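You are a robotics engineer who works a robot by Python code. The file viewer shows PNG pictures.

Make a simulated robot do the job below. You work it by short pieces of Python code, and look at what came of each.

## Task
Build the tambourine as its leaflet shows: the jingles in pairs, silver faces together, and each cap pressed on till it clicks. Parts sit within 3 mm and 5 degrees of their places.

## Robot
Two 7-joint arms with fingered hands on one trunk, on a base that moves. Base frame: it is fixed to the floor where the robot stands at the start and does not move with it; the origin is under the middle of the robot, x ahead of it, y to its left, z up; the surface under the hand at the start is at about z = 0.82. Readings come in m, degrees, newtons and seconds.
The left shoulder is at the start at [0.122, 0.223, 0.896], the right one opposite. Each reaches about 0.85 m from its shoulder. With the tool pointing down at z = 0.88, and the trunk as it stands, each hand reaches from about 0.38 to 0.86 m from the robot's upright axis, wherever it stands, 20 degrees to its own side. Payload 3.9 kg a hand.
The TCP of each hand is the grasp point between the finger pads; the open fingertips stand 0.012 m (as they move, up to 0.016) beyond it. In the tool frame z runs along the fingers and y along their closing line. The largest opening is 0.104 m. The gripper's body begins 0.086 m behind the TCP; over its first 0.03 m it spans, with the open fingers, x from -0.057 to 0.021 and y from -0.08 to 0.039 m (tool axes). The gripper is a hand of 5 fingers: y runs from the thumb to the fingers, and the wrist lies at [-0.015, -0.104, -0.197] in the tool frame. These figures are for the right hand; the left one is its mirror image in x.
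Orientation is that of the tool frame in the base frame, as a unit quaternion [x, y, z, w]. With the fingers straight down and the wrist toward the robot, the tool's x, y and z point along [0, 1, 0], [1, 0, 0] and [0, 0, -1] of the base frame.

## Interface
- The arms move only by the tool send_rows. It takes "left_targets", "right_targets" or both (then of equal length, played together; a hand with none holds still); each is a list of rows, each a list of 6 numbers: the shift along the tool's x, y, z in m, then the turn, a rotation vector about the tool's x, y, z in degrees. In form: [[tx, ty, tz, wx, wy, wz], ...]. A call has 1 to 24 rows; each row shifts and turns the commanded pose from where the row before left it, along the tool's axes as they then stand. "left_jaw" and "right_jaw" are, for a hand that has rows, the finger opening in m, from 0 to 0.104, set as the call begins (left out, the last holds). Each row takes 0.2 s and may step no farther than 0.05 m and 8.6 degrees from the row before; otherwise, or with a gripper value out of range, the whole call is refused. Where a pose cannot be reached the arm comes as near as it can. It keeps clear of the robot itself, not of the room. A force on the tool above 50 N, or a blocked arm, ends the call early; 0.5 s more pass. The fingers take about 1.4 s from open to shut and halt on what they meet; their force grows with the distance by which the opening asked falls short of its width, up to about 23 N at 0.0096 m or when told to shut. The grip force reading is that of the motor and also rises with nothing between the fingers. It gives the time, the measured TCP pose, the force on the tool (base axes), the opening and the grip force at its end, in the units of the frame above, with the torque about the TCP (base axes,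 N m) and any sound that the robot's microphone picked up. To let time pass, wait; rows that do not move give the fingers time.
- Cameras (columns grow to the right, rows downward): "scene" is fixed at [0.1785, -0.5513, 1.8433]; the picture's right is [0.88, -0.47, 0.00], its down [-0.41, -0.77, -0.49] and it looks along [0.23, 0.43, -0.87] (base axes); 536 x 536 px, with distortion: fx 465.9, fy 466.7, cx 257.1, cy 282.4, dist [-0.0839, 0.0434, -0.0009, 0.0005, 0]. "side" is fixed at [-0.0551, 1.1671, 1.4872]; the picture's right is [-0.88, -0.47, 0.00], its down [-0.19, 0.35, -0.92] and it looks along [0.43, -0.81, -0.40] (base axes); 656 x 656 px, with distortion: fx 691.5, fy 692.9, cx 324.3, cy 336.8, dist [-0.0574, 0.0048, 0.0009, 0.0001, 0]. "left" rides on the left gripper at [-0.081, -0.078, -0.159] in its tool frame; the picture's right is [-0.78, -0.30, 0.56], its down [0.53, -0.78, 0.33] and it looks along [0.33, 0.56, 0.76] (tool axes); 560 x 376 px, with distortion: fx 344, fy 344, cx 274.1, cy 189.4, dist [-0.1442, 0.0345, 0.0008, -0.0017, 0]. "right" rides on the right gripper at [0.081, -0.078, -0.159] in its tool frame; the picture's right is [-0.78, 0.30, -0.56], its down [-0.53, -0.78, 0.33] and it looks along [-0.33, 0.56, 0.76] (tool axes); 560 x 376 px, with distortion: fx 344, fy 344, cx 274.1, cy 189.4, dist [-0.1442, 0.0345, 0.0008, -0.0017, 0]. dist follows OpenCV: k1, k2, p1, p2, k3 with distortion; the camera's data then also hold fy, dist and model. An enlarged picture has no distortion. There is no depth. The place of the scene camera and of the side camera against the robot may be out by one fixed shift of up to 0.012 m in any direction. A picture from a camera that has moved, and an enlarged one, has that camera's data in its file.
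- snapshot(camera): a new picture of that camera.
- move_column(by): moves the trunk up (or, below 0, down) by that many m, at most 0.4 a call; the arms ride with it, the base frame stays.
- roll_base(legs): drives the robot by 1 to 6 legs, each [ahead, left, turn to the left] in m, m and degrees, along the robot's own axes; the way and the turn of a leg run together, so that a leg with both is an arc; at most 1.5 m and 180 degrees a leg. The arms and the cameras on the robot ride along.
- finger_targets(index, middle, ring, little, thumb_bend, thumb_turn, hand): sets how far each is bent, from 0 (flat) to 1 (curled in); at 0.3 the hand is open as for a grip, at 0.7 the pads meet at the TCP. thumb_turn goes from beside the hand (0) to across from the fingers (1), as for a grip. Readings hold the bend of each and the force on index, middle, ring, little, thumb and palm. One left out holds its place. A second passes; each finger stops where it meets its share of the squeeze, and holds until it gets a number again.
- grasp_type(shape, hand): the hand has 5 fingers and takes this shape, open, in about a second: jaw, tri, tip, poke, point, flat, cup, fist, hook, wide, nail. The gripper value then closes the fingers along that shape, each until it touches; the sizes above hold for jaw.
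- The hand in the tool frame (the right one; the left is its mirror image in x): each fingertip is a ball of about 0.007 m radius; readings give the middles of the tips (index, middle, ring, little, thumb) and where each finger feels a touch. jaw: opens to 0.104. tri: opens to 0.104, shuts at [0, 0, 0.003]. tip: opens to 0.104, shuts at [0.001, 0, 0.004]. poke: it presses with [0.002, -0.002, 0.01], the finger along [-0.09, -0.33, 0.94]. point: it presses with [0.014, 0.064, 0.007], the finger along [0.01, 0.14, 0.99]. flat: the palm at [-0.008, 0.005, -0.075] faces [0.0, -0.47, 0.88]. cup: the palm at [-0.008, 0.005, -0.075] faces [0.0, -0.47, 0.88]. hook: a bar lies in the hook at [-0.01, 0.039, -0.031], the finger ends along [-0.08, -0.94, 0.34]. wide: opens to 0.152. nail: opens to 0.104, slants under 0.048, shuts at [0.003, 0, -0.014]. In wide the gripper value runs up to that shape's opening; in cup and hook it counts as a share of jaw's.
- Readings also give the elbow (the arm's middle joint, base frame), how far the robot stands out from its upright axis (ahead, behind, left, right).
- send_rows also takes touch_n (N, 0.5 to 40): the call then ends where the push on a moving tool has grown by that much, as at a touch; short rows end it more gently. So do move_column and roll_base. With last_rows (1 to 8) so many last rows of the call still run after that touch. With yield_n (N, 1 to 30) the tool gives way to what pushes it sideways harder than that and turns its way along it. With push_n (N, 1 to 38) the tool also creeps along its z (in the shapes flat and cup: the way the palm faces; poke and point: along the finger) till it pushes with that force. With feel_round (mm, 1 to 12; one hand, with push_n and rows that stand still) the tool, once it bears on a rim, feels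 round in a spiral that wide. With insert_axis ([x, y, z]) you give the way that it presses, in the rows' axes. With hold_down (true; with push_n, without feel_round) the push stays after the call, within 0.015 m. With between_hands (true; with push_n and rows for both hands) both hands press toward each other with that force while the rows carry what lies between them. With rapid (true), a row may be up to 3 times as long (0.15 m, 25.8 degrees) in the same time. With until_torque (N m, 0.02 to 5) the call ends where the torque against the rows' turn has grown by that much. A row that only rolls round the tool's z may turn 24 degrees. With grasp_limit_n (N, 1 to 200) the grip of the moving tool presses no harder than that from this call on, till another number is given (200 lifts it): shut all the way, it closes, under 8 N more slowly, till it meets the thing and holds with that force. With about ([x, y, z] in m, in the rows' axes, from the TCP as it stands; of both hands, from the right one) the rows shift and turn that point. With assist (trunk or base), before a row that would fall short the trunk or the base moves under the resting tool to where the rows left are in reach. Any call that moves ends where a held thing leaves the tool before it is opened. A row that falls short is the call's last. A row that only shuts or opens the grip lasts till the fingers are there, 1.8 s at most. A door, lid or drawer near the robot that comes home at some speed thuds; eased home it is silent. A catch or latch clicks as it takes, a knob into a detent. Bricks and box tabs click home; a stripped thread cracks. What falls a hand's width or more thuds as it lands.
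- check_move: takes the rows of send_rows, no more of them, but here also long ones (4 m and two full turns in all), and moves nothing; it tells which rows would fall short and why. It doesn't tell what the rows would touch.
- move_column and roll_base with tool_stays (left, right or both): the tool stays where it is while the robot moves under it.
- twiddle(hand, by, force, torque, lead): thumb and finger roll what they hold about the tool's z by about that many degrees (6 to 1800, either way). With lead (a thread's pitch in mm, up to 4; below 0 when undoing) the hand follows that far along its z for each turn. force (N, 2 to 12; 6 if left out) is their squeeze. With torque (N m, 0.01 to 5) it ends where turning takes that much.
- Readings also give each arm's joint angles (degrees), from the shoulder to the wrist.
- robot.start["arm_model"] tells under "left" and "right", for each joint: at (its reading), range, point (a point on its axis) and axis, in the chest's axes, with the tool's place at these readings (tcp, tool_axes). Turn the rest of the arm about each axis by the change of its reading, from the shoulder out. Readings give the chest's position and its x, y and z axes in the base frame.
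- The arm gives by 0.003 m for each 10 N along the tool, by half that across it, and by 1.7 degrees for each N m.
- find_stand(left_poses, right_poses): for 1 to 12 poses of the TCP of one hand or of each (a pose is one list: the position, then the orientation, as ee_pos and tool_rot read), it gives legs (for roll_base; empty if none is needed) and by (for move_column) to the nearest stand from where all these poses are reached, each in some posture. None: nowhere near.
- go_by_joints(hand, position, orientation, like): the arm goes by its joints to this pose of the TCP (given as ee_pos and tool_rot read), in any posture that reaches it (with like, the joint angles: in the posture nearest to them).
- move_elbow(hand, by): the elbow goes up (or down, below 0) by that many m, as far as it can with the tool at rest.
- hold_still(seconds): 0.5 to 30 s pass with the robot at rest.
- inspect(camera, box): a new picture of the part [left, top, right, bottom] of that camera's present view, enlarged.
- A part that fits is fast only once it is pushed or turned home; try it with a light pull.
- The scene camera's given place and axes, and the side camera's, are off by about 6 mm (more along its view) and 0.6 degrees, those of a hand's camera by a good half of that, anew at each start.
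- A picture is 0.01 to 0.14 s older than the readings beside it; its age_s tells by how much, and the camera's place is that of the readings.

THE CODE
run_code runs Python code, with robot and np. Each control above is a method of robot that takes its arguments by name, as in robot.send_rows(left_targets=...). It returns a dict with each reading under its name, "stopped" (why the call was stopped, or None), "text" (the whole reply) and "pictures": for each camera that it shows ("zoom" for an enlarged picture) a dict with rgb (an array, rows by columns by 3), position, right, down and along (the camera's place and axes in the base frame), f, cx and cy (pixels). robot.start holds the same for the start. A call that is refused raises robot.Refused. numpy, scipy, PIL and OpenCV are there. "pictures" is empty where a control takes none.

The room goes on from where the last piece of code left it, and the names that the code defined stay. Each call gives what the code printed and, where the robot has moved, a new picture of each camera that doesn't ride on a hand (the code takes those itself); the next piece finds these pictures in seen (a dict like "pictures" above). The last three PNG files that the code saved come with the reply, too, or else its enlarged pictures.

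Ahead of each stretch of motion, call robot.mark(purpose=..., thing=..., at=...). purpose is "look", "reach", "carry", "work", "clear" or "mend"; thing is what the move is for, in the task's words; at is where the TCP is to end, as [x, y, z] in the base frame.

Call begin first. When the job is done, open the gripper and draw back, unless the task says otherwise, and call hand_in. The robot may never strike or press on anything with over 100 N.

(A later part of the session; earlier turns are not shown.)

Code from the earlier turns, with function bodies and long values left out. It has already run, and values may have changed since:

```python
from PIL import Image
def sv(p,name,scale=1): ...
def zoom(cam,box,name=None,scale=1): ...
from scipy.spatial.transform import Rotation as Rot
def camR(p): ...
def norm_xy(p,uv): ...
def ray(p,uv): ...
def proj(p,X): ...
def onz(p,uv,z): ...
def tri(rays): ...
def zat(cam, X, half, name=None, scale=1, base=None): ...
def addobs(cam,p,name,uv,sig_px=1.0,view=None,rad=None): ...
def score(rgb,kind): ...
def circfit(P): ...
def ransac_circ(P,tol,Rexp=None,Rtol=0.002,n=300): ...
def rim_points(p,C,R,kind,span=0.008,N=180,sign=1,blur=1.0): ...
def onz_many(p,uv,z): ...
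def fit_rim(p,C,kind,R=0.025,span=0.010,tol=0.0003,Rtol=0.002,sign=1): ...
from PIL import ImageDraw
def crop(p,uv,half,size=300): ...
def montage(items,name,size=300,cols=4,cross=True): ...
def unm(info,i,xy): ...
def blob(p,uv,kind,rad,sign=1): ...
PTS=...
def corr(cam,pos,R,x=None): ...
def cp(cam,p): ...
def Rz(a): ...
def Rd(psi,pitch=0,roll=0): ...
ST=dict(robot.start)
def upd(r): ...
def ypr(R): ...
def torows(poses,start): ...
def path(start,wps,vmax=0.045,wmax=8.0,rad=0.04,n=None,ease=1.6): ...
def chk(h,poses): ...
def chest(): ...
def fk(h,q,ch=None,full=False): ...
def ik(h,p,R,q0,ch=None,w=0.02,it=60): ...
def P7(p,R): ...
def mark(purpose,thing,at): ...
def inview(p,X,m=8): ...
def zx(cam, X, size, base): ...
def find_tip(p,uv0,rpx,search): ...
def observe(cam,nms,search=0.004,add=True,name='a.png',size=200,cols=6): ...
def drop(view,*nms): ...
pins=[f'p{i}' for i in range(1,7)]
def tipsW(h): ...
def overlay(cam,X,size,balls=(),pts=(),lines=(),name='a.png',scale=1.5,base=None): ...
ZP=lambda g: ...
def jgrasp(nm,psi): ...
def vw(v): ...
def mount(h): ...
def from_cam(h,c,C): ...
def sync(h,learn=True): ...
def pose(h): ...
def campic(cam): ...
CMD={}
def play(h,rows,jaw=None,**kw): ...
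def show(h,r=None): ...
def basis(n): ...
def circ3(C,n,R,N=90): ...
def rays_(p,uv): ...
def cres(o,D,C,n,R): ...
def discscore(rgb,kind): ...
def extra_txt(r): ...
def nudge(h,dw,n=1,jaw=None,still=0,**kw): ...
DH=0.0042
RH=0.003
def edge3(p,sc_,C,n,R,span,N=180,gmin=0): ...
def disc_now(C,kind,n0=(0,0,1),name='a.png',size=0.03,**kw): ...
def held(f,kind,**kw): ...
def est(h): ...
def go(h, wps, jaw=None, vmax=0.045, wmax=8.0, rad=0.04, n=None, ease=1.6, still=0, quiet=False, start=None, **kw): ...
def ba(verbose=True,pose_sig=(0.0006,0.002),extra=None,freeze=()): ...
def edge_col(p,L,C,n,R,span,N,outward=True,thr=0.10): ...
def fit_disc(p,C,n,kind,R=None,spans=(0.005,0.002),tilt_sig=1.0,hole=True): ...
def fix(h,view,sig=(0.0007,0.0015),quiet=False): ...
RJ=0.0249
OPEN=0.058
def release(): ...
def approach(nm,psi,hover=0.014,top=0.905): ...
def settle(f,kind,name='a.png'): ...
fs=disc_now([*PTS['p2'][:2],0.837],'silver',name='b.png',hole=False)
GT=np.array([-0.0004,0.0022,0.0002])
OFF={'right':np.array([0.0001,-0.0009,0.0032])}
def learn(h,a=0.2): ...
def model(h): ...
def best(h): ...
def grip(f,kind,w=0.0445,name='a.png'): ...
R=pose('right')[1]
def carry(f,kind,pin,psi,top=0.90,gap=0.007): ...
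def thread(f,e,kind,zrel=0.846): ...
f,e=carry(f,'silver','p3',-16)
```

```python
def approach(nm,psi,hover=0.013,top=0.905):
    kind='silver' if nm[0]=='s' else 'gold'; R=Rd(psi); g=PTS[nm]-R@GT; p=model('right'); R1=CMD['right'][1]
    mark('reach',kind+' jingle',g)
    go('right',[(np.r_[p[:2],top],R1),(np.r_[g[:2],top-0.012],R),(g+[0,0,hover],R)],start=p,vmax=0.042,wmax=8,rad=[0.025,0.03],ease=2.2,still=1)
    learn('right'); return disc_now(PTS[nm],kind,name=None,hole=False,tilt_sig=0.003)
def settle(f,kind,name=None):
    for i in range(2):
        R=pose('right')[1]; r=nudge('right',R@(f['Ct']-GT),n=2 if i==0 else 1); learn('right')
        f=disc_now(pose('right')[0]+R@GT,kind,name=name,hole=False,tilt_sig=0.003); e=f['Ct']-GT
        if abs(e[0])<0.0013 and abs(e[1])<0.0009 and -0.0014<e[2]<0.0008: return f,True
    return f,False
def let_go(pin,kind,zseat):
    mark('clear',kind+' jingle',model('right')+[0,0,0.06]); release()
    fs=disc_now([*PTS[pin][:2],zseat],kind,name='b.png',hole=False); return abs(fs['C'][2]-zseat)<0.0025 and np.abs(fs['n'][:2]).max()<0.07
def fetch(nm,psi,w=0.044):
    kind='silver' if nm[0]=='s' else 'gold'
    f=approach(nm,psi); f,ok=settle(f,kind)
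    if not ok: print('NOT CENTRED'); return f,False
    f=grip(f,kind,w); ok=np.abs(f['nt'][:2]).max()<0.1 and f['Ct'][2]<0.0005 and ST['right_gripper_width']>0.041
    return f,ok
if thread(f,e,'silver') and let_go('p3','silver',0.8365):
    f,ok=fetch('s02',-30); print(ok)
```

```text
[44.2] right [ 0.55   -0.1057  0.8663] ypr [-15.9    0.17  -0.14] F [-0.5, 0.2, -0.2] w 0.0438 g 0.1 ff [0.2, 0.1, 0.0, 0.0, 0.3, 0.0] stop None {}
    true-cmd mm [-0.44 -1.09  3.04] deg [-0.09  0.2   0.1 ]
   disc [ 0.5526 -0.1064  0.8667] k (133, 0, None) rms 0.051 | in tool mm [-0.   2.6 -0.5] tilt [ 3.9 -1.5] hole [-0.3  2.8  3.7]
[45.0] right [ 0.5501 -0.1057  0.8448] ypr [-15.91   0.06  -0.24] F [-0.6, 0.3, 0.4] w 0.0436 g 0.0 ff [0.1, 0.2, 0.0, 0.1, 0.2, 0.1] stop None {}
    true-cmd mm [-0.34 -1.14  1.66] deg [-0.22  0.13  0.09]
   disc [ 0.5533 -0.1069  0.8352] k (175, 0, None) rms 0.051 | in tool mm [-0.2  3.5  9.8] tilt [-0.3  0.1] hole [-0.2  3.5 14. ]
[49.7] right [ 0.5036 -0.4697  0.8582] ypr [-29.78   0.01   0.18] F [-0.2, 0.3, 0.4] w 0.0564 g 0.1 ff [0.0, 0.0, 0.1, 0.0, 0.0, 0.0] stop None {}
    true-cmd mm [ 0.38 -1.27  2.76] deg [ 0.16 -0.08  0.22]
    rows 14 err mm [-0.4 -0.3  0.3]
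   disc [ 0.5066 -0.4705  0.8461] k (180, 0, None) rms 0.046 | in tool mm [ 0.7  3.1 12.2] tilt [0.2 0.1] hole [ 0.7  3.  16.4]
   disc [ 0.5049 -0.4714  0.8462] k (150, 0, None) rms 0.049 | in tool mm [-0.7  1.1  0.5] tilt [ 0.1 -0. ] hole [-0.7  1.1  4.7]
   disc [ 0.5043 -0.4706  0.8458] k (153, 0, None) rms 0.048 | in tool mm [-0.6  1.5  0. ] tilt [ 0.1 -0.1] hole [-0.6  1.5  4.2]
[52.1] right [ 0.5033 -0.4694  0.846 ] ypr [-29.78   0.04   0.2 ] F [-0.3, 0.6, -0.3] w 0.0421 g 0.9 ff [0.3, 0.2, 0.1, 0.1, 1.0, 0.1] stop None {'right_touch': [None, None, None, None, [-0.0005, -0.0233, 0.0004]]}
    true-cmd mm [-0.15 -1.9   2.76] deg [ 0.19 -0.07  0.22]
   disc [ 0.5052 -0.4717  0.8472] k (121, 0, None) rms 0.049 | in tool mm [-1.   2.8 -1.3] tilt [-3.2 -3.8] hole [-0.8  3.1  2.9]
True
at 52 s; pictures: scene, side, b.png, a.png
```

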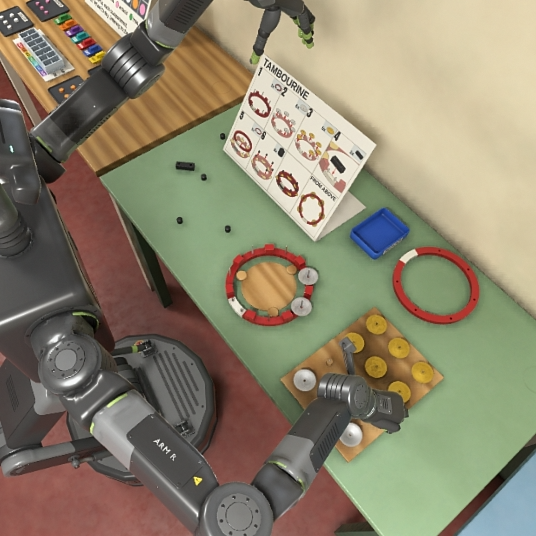

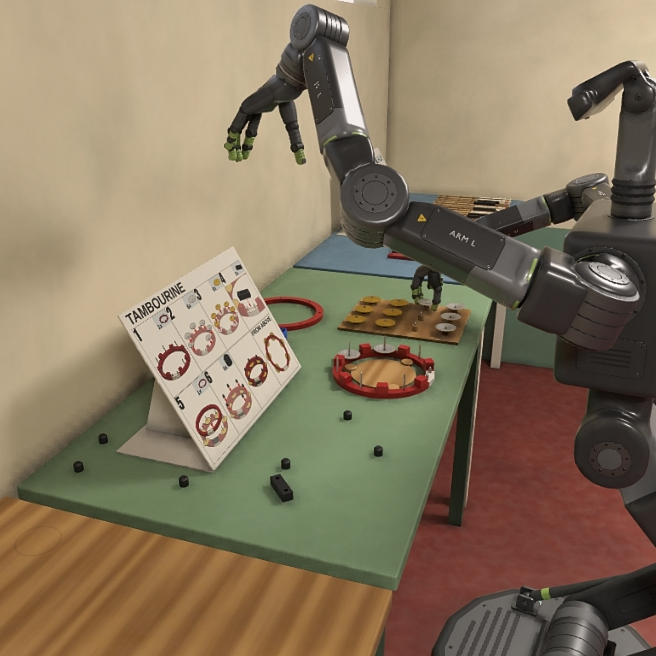

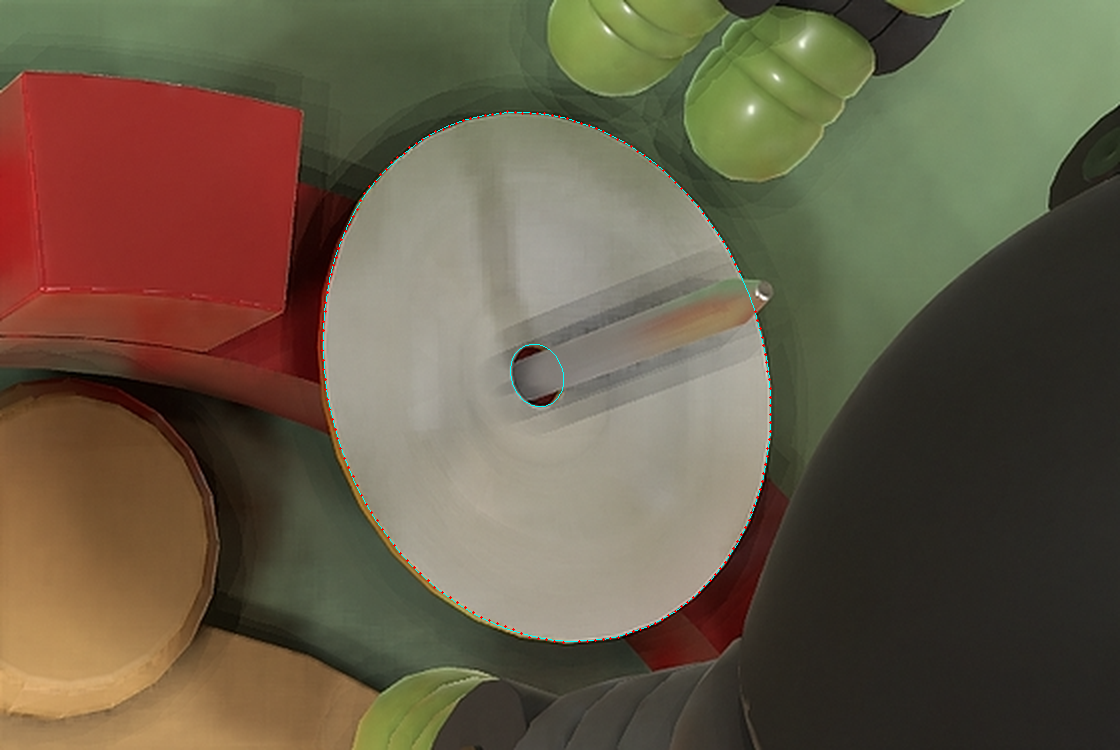

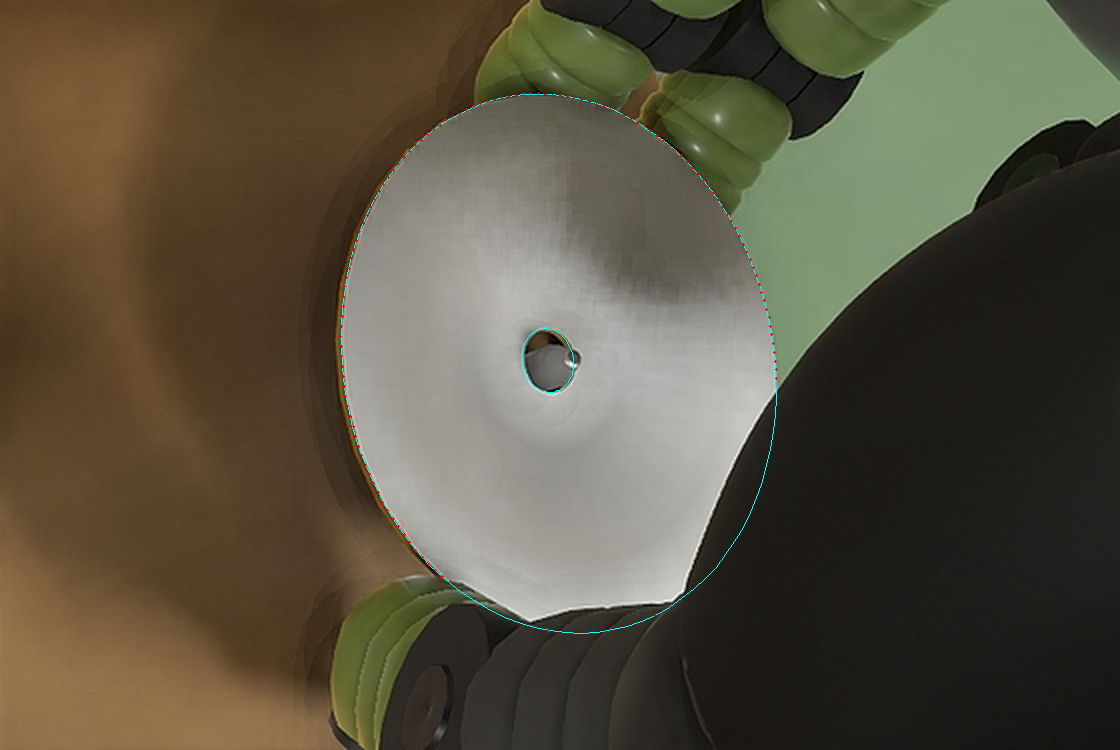

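```python
GT=np.array([-0.0004,0.0026,0.0001])
def lift_check(f,kind,side=0.0):
    R=pose('right')[1]; r=nudge('right',np.array([0,0,0.005])-side*R[:,1],n=2); show('right',r); f2=held(f,kind,name='a.png')
    return f2,(np.abs(f2['nt'][:2]).max()<0.12 and f2['Ct'][2]<0.0005)
mark('carry','silver jingle',PTS['p6']-[0,0,0.022])
f,ok=lift_check(f,'silver',0.0008)
if ok:
    print(chk('right',[(PTS['s02']+[0,0,0.06],Rd(-30)),(PTS['p6']+[0,0,0.035],Rd(-30)),(PTS['p6']-[0,0,0.022],Rd(-30))]).split('\n')[0])
```

```text
[53.0] right [ 0.5039 -0.4686  0.8513] ypr [-29.74   0.01   0.29] F [-0.5, 0.3, 0.0] w 0.0425 g 0.5 ff [0.1, 0.0, 0.1, 0.1, 0.2, 0.0] stop None {}
    true-cmd mm [ 1.2  -1.51  3.08] deg [ 0.25 -0.14  0.26]
   disc [ 0.5065 -0.4719  0.8531] k (131, 48, -0.06) rms 0.062 | in tool mm [-1.5  3.9 -1.8] tilt [-8.3 -8.3] hole [-0.9  4.5  2.3]
at 53 s; pictures: scene, side, a.png
```

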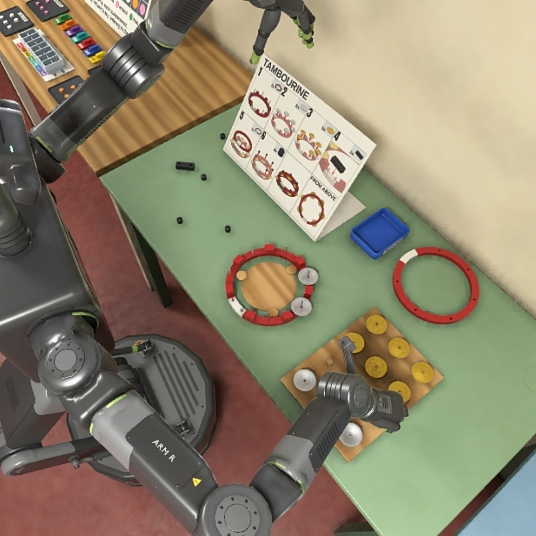

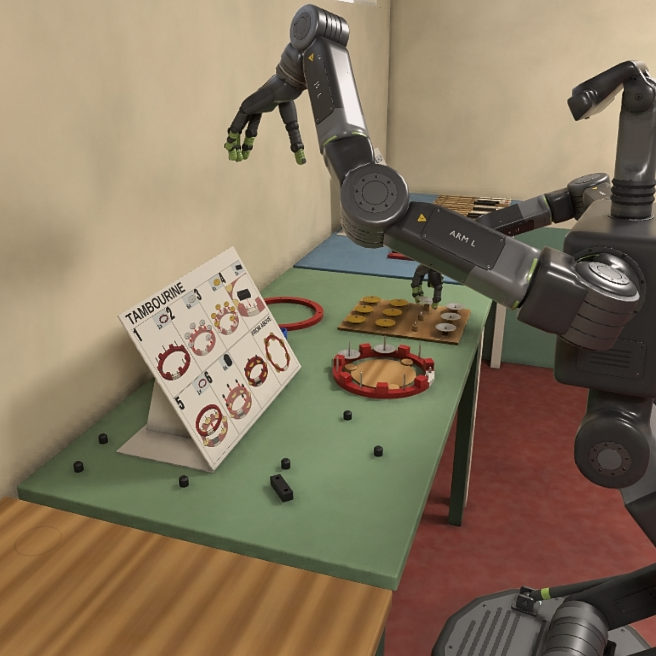

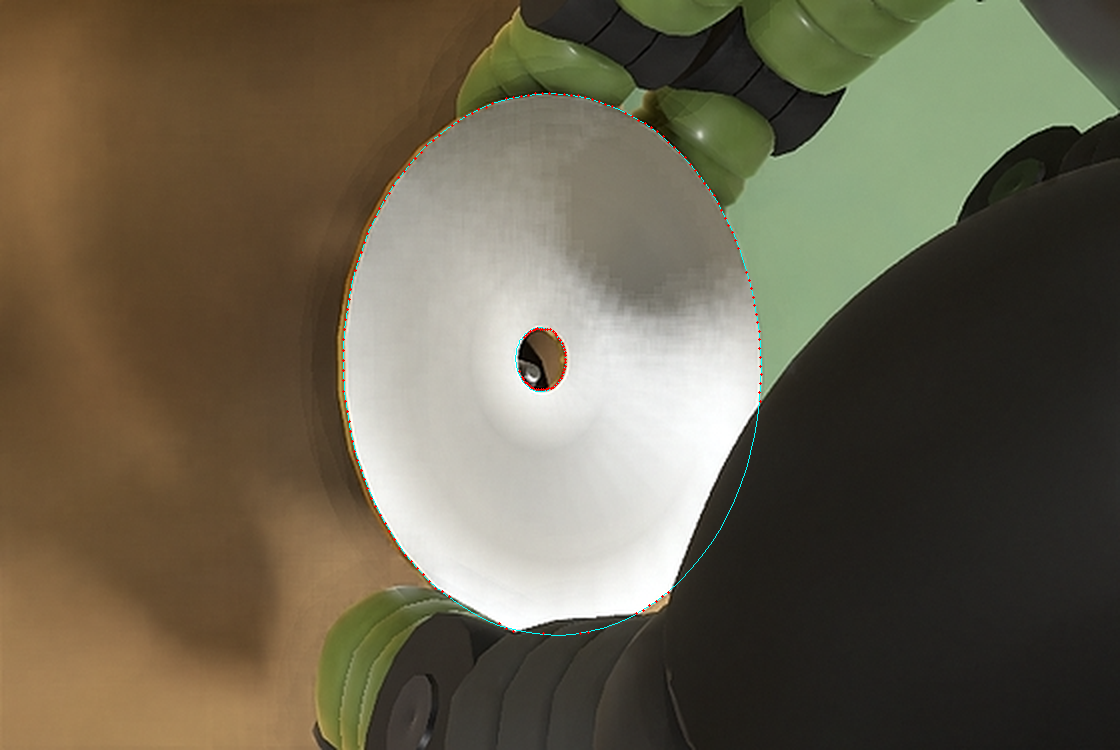

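```python
PIT=-2.0; GT=np.array([-0.0003,0.0021,-0.0016])
mark('mend','silver jingle',PTS['s02'])
R=CMD['right'][1]
r=play('right',[[-0.0003,-0.002,0.0005,0,0,0],[0,0,0.0025,0,0,0],[0,0,0.0025,0,0,0]]); show('right',r)
f=held(f,'silver',name='b.png',hole=False)
```

```text
[53.7] right [ 0.5042 -0.4683  0.8514] ypr [-29.73   0.03   0.28] F [0.7, -0.6, -0.5] w 0.0427 g 0.0 ff [0.1, 0.0, 0.1, 0.0, 0.1, 0.1] stop stopped in row 2 (right hand): the held thing left the tool; the commanded pose is now the measured one {'stopped in row 2 (right hand)': 'the held thing left the tool; the commanded pose is now the measured one'}
    true-cmd mm [ 3.36 -1.92  8.65] deg [ 0.26 -0.12  0.27]
   disc [ 0.5084 -0.4771  0.8358] k (88, 0, None) rms 0.076 | in tool mm [-5.6  8.  15.5] tilt [  7.4 -17.3] hole [-6.1  9.3 19.5]
at 54 s; pictures: scene, side, b.png
```

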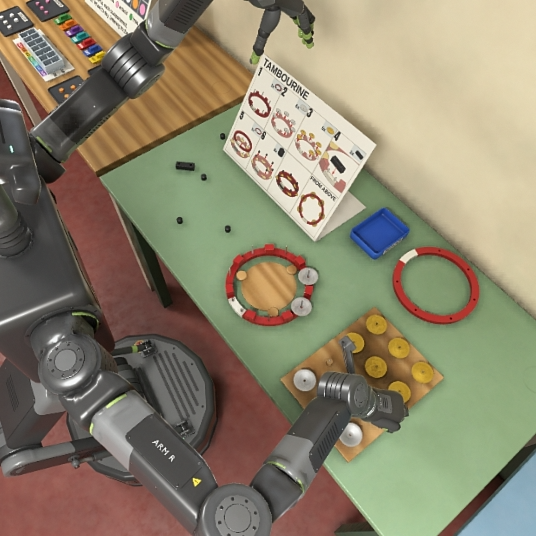

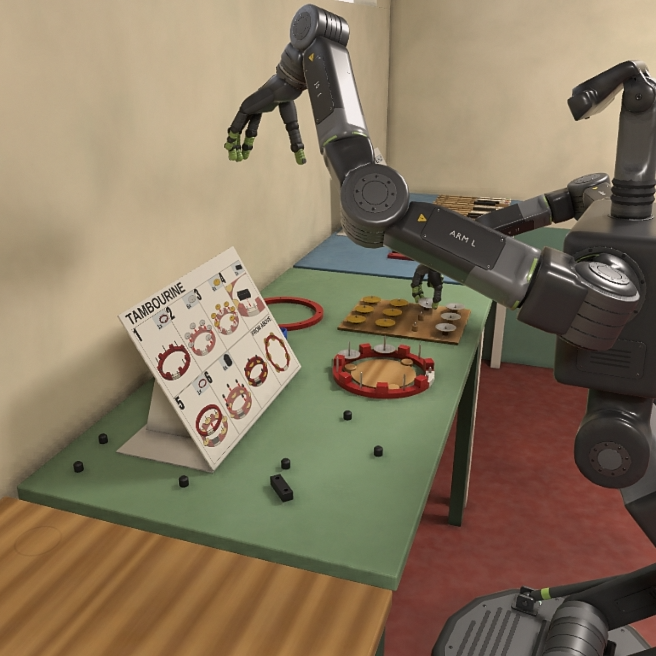

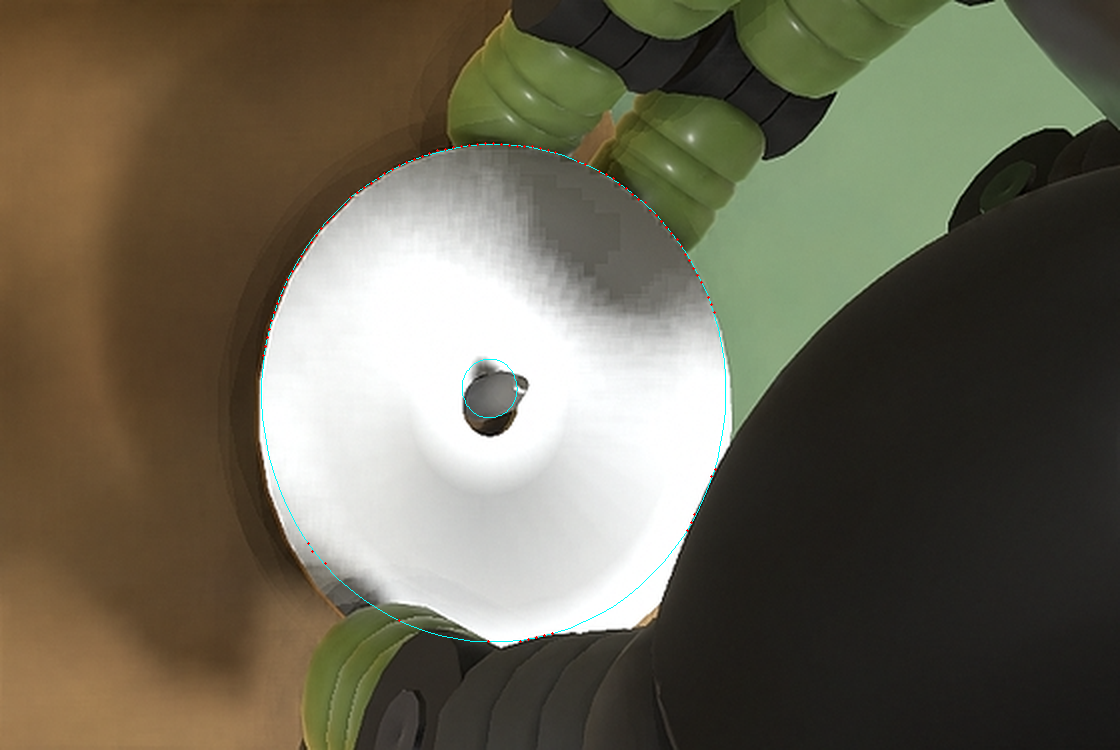

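```python
def reset_cmd(h):
    CMD[h]=est(h); OFF[h]=np.zeros(3)
def play(h,rows,jaw=None,**kw):
    for i in range(0,len(rows),24):
        a={h+'_targets':rows[i:i+24]}
        if jaw is not None and i==0: a[h+'_jaw']=float(jaw)
        r=upd(robot.send_rows(**a,**kw))
        p,R=CMD[h]
        for w in rows[i:i+24]: p=p+R@np.array(w[:3]); R=R@Rot.from_rotvec(w[3:],degrees=True).as_matrix()
        CMD[h]=(p,R)
        if r['stopped']: break
    sync(h)
    if r['stopped'] or any(k in kw for k in('push_n','yield_n')): reset_cmd(h)
    return r
reset_cmd('right')
def disc_now(C,kind,n0=(0,0,1),name='a.png',size=0.03,**kw):
    p=zx('right',C,size,campic('right')); pc=cp('right',p); f=fit_disc(pc,np.array(C),n0,kind,**kw); tp_,tR=pose('right')
    f['Ct']=(f['C']-tp_)@tR; f['nt']=f['n']@tR; f['Ht']=(f['H']-tp_)@tR; f['p']=p; f['pc']=pc
    Rl=Rd(ypr(tR)[0]); f['tl']=np.degrees((f['n']@Rl)[:2])
    # rim height (lower edge) over the middles of the index, middle and thumb tips
    dep=[]
    for t in (np.array([0.0085,0.0295,0.0037]),np.array([-0.0088,0.0298,0.0037]),np.array([0,-0.03,0.0026])):
        u=t-f['Ct']; u=u-(u@f['nt'])*f['nt']; q=f['Ct']+u/np.linalg.norm(u)*RJ; dep.append((tR@(q-t))[2]*1000-1)
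    f['dep']=np.array(dep)
    print('   disc',f['C'],'k',f['k'],'rms',round(f['rms']*1000,3),'| in tool mm',(f['Ct']*1000).round(1),'tilt',f['tl'].round(1),'hole',(f['Ht']*1000).round(1),'depth',f['dep'].round(1))
    if name:
        im=Image.fromarray(p['rgb']).resize((1120,750),Image.LANCZOS); d=ImageDraw.Draw(im)
        for l in (circ3(f['C'],f['n'],RJ),circ3(f['H'],f['n'],RH)): d.line([tuple(v) for v in proj(pc,l)*2+0.5],fill=(0,255,255))
        for u,v in f['uv']*2+0.5: d.ellipse([u-1,v-1,u+1,v+1],fill=(255,0,0))
        im.resize((840,562),Image.LANCZOS).save(name)
    return f
release()
f=disc_now(PTS['s02'],'silver',name=None,hole=True)
p=pose('right')[0]; R=Rd(-30,PIT); tgt=0.5*(f['C']+PTS['s02']+(p-est('right')[0]))-R@GT
go('right',[(tgt,R)],start=p,n=2)
f=disc_now(PTS['s02'],'silver',name='a.png',hole=False,tilt_sig=0.003)
```

```text
disc [ 0.5057 -0.4707  0.8454] k (169, 31, -0.1) rms 0.049 | in tool mm [-1.3  2.5  5.9] tilt [-0.1  0.1] hole [-1.3  2.5 10.1] depth [-3.2 -3.2 -4.3]
[55.3] right [ 0.5038 -0.47    0.8433] ypr [-29.78  -1.79   0.13] F [0.2, 0.4, -0.5] w 0.0576 g 0.1 ff [0.0, 0.1, 0.1, 0.0, 0.1, 0.0] stop None {}
    true-cmd mm [ 0.52 -0.81 -0.53] deg [0.22 0.11 0.23]
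    rows 2 err mm [-1.5 -0.4  0.2]
   disc [ 0.5053 -0.4708  0.8454] k (153, 0, None) rms 0.046 | in tool mm [ 0.   1.8 -2. ] tilt [-0.3  0. ] hole [0.  1.7 2.2] depth [3.9 3.8 4.6]
at 55 s; pictures: scene, side, a.png
```

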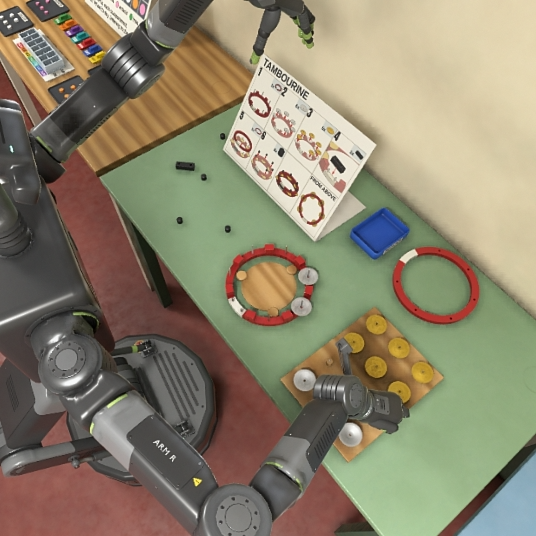

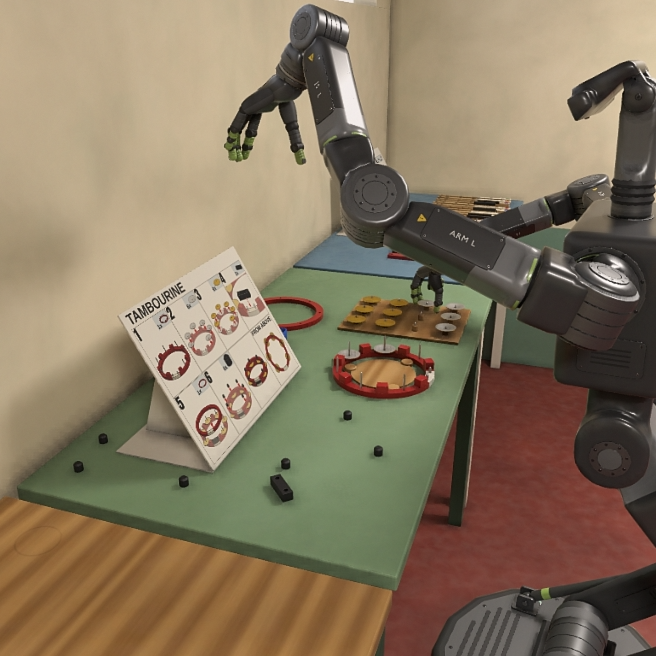

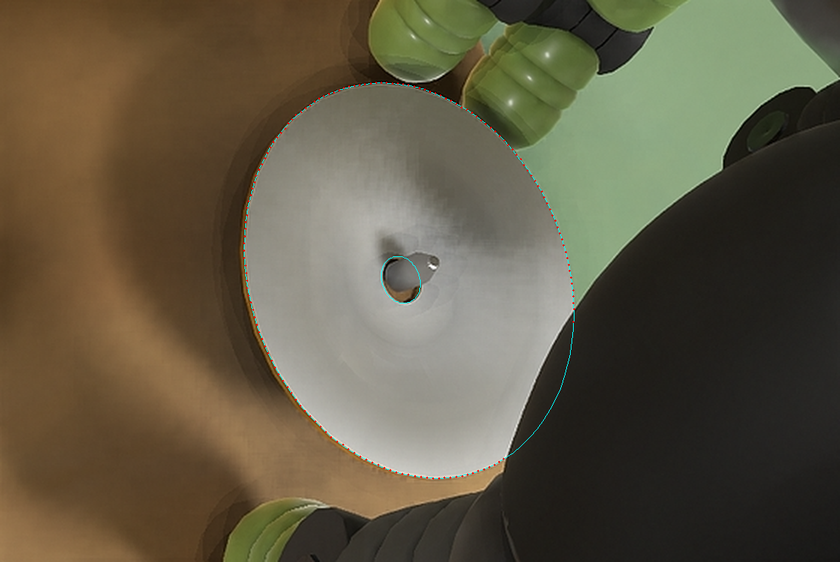

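```python
def grip(f,kind,w=0.042,name='a.png',lim=1):
    r=play('right',[[0.]*6],jaw=w,grasp_limit_n=lim); show('right',r)
    return disc_now(pose('right')[0]+pose('right')[1]@f['Ct'],kind,name=name,hole=False)
def good(f): return np.abs(f['tl']).max()<8 and f['dep'].min()>2.3
def lift_check(f,kind,side=0.0,dz=0.004):
    R=pose('right')[1]; r=nudge('right',np.array([0,0,dz])-side*R[:,1],n=2); show('right',r); f2=held(f,kind,name='a.png',hole=False)
    return f2,good(f2)
f=grip(f,'silver',0.042); print(ST['right_fingertips'])
if good(f):
    mark('carry','silver jingle',PTS['p6']-[0,0,0.022])
    f,ok=lift_check(f,'silver'); print(ok,ST['right_fingertips'])
```

```text
[56.6] right [ 0.5037 -0.4702  0.8435] ypr [-29.8   -1.8    0.12] F [0.2, -0.2, 0.1] w 0.0426 g 1.0 ff [0.2, 0.1, 0.0, 0.0, 0.3, 0.1] stop None {'right_touch': [None, None, None, None, [0.0006, -0.0239, -0.0025]]}
    true-cmd mm [ 0.49 -1.05 -0.3 ] deg [0.21 0.11 0.21]
   disc [ 0.5053 -0.4706  0.8455] k (129, 0, None) rms 0.054 | in tool mm [ 0.5  1.6 -1.9] tilt [ 0.8 -0.7] hole [0.4 1.6 2.3] depth [4.  4.2 4.2]
[[0.0098, 0.0288, 0.0039], [-0.009, 0.028, 0.0043], [-0.024, -0.0069, -0.0561], [-0.0366, -0.0094, -0.0616], [-0.0003, -0.0304, 0.0032]]
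[57.4] right [ 0.5029 -0.4683  0.8478] ypr [-29.77  -1.87   0.  ] F [0.4, -0.2, -0.3] w 0.0401 g 0.5 ff [0.2, 0.0, 0.1, 0.0, 0.1, 0.0] stop None {}
    true-cmd mm [-0.36  0.88 -0.03] deg [0.07 0.11 0.23]
   disc [ 0.5065 -0.472   0.8472] k (94, 0, None) rms 0.065 | in tool mm [-1.5  5.   0.8] tilt [-4.8 -6.1] hole [-1.1  5.4  5. ] depth [ 4.4  3.  -0.6]
False [[0.0091, 0.0272, 0.0037], [-0.0087, 0.027, 0.0038], [-0.0244, -0.0075, -0.0575], [-0.0377, -0.0081, -0.0628], [-0.0001, -0.028, 0.0024]]
at 57 s; pictures: scene, side, a.png
```

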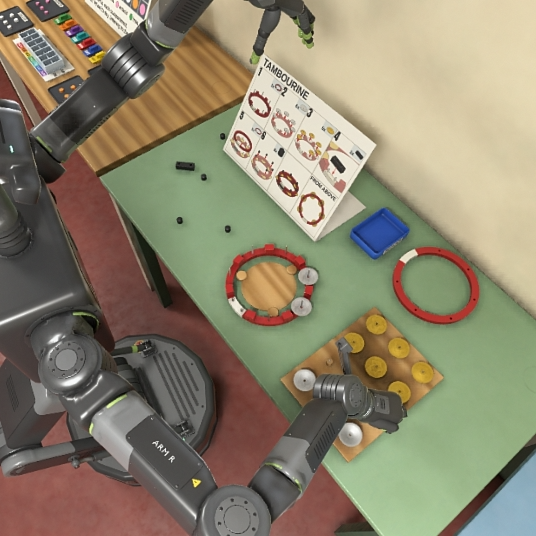

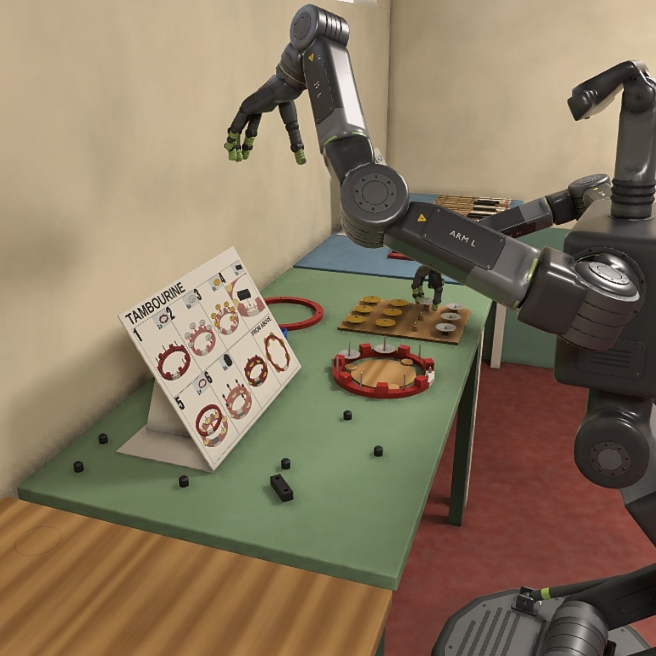

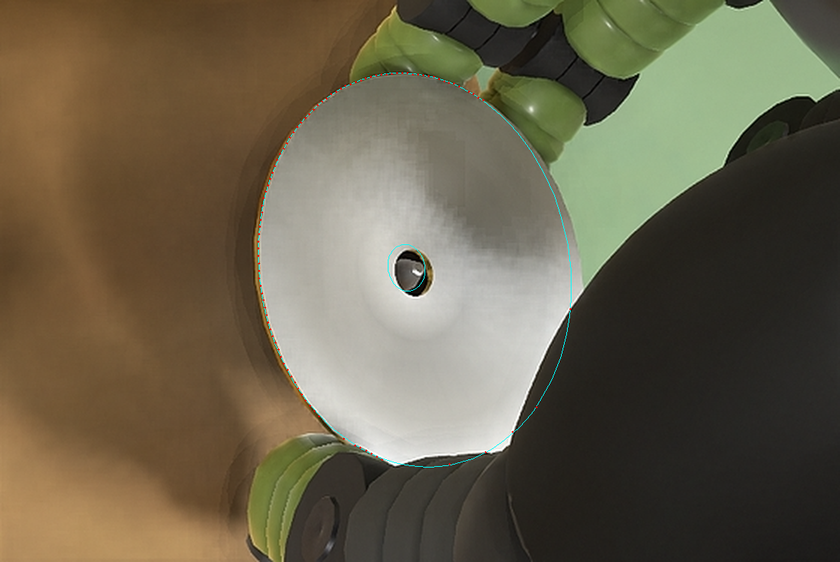

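```python
_fit1=fit_disc
def fit_disc(p,C,n,kind,**kw):
    best_=None; o=np.array(p['position']); u=(C-o)/np.linalg.norm(C-o); n=np.array(n,float)
    starts=[(C,n),(C+[0,0,0.002],[0,0,1.]),(C-0.005*u,n),(C+0.004*u,[0,0,1.]),(C+[0,0,0.004],[0,0,1.])]
    for i,(C_,n_) in enumerate(starts):
        try: f=_fit1(p,np.array(C_),n_,kind,**kw)
        except Exception as ex: continue
        sc_=f['k'][0]+f['k'][1]
        if best_ is None or sc_>best_[0]: best_=(sc_,f)
        if f['k'][0]>=(135 if i==0 else 122): break
    return best_[1]
p,R=pose('right'); f=disc_now(p+R@np.array([0,0.0025,-0.003]),'silver',hole=True)
```

```text
disc [ 0.5052 -0.47    0.851 ] k (122, 46, -0.05) rms 0.062 | in tool mm [-0.3  3.  -3.1] tilt [-2.7 -4.3] hole [-0.1  3.2  1.1] depth [7.1 6.4 3.9]
at 57 s; pictures: a.png
```

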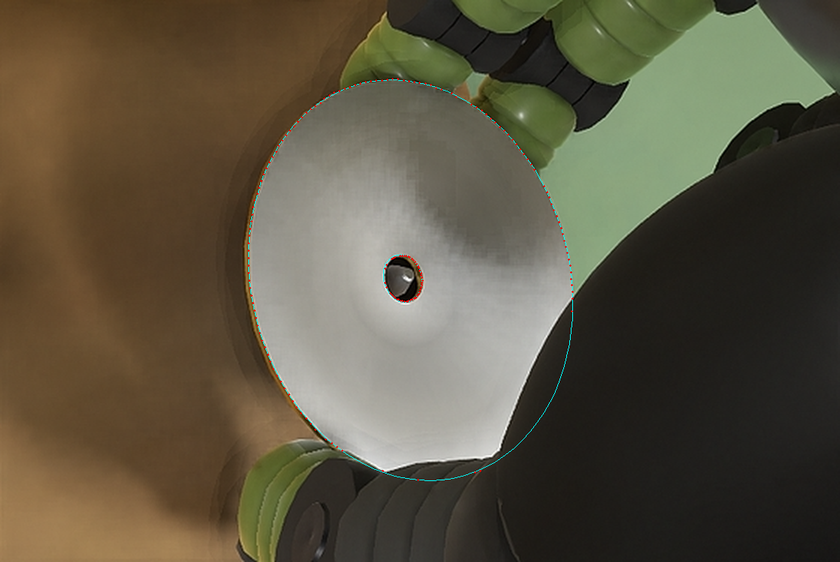

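```python
r=upd(robot.hold_still(seconds=1.2)); sync('right'); show('right',r); print(ST['right_fingertips'])
f=held(f,'silver')
```

```text
[58.6] right [ 0.503  -0.4683  0.8476] ypr [-29.77  -1.85   0.01] F [-0.2, 0.1, 0.3] w 0.0398 g 0.4 ff [0.1, 0.0, 0.0, 0.0, 0.2, 0.0] stop None {}
    true-cmd mm [-0.19  0.84 -0.28] deg [0.09 0.12 0.23]
[[0.0091, 0.0272, 0.0037], [-0.009, 0.0283, 0.0032], [-0.0251, -0.0069, -0.0558], [-0.0377, -0.0081, -0.0628], [-0.0001, -0.028, 0.0024]]
   disc [ 0.5055 -0.4705  0.8508] k (119, 48, -0.05) rms 0.059 | in tool mm [-0.7  3.3 -3.1] tilt [-8.1 -4.8] hole [-0.1  3.5  1. ] depth [8.  5.8 3.7]
at 59 s; pictures: scene, side, a.png
```

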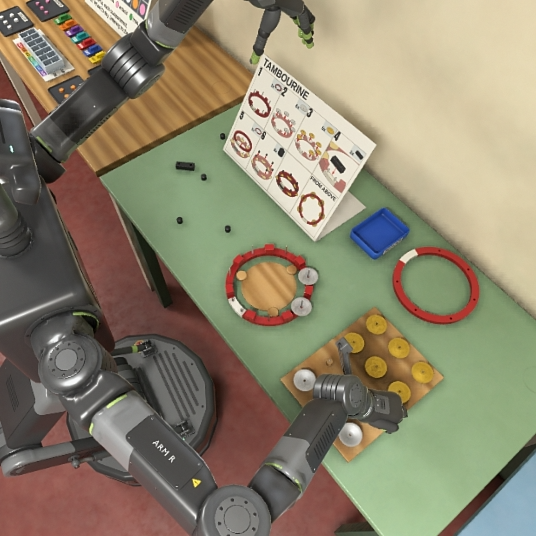

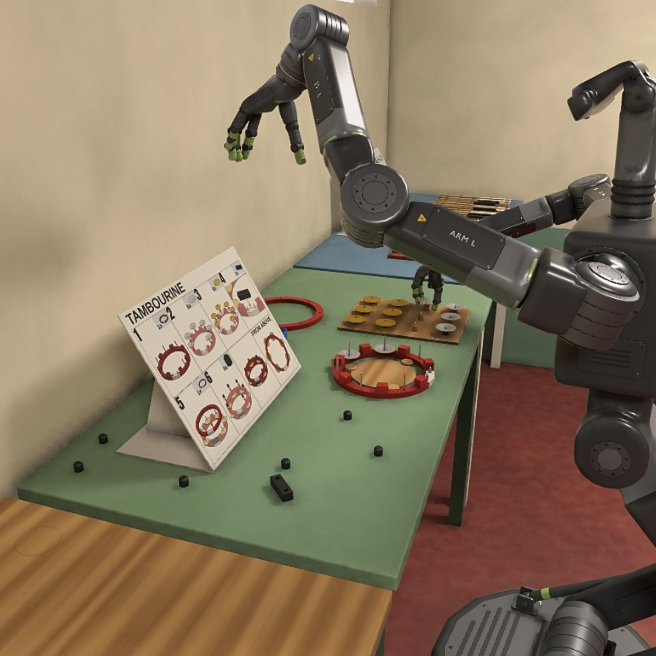

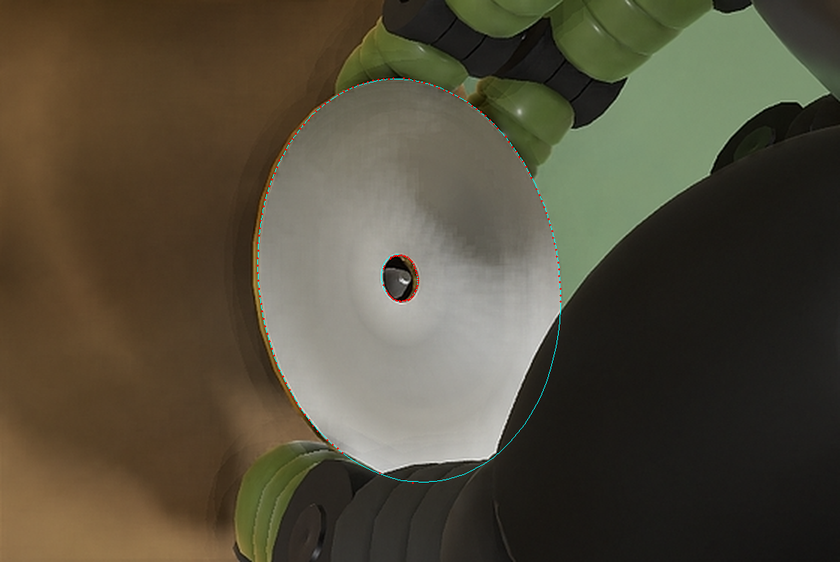

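```python
mark('mend','silver jingle',PTS['s02'])
r=nudge('right',[0,0,-0.004],n=2); show('right',r)
r=play('right',[[0.]*6],jaw=0.052,grasp_limit_n=2); show('right',r)
f=disc_now(PTS['s02'],'silver',name='a.png',hole=True,tilt_sig=0.003)
```

```text
[59.3] right [ 0.5025 -0.4695  0.8425] ypr [-29.93  -1.79   0.21] F [0.1, -0.3, -0.1] w 0.0398 g 0.2 ff [0.2, 0.1, 0.0, 0.0, 0.1, 0.1] stop None {}
    true-cmd mm [-0.76 -0.31 -1.33] deg [0.28 0.07 0.08]
[60.3] right [ 0.5024 -0.4695  0.8429] ypr [-29.93  -1.82   0.19] F [-0.4, -0.2, 0.2] w 0.0508 g 0.0 ff [0.0, 0.0, 0.0, 0.0, 0.0, 0.1] stop None {}
    true-cmd mm [-0.83 -0.38 -0.98] deg [0.26 0.06 0.08]
   disc [ 0.5052 -0.471   0.8447] k (152, 36, -0.07) rms 0.046 | in tool mm [ 0.1  3.3 -1.8] tilt [-0.2 -0. ] hole [0.1 3.1 2.4] depth [3.7 3.6 4.4]
at 60 s; pictures: scene, side, a.png
```

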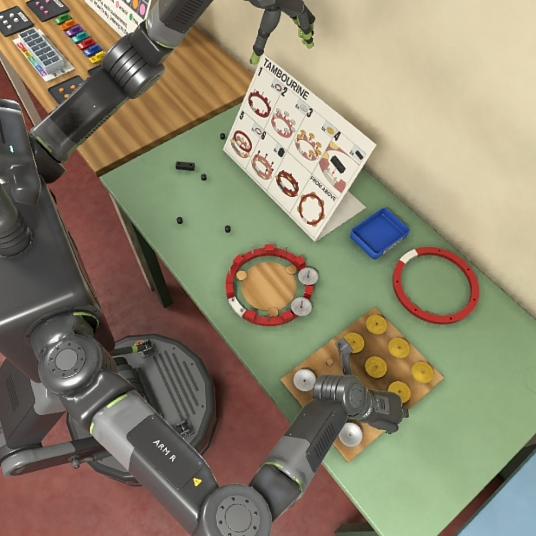

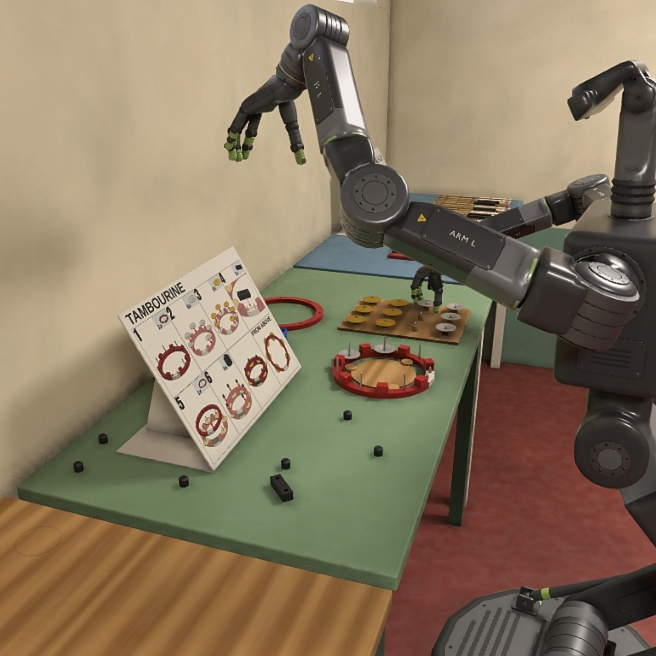

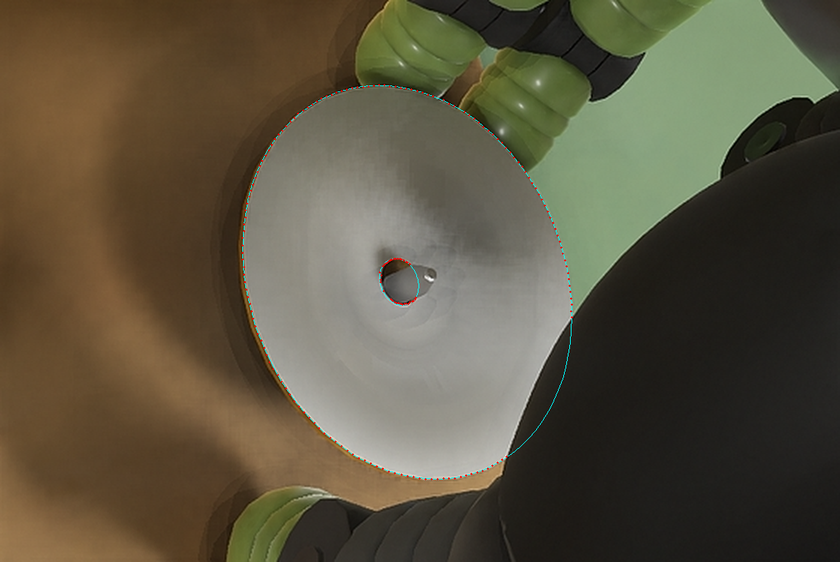

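```python
f=grip(f,'silver',0.0438,lim=2); print(ST['right_fingertips'])
if good(f):
    mark('carry','silver jingle',PTS['p6']-[0,0,0.022])
    f,ok=lift_check(f,'silver'); print(ok,ST['right_fingertips'])
```

```text
[61.3] right [ 0.5024 -0.4695  0.8428] ypr [-29.93  -1.81   0.19] F [-0.4, -0.6, -0.8] w 0.0429 g 0.1 ff [0.1, 0.2, 0.1, 0.1, 0.2, 0.0] stop None {}
    true-cmd mm [-0.85 -0.38 -1.08] deg [0.26 0.07 0.08]
   disc [ 0.5045 -0.4706  0.8444] k (129, 0, None) rms 0.053 | in tool mm [ 0.2  2.4 -1.6] tilt [ 1.1 -1.1] hole [0.1 2.3 2.6] depth [3.7 4.  3.7]
[[0.0089, 0.0286, 0.004], [-0.0085, 0.0288, 0.0038], [-0.0246, -0.0065, -0.0563], [-0.0363, -0.0088, -0.0612], [0.0003, -0.0294, 0.0037]]
[62.1] right [ 0.5032 -0.4706  0.8494] ypr [-29.85  -1.9    0.1 ] F [-0.5, -0.2, -0.1] w 0.0433 g 0.1 ff [0.1, 0.0, 0.1, 0.1, 0.1, 0.0] stop None {}
    true-cmd mm [-0.02 -1.46  1.56] deg [0.14 0.04 0.15]
   disc [ 0.5049 -0.4714  0.8509] k (133, 0, None) rms 0.053 | in tool mm [ 0.2  1.9 -1.4] tilt [ 1. -2.] hole [0.1 1.9 2.8] depth [3.9 4.2 3.2]
True [[0.0089, 0.0286, 0.004], [-0.0085, 0.0288, 0.0038], [-0.0249, -0.0071, -0.0551], [-0.0361, -0.008, -0.0614], [-0.0001, -0.0301, 0.0028]]
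at 62 s; pictures: scene, side, a.png
```

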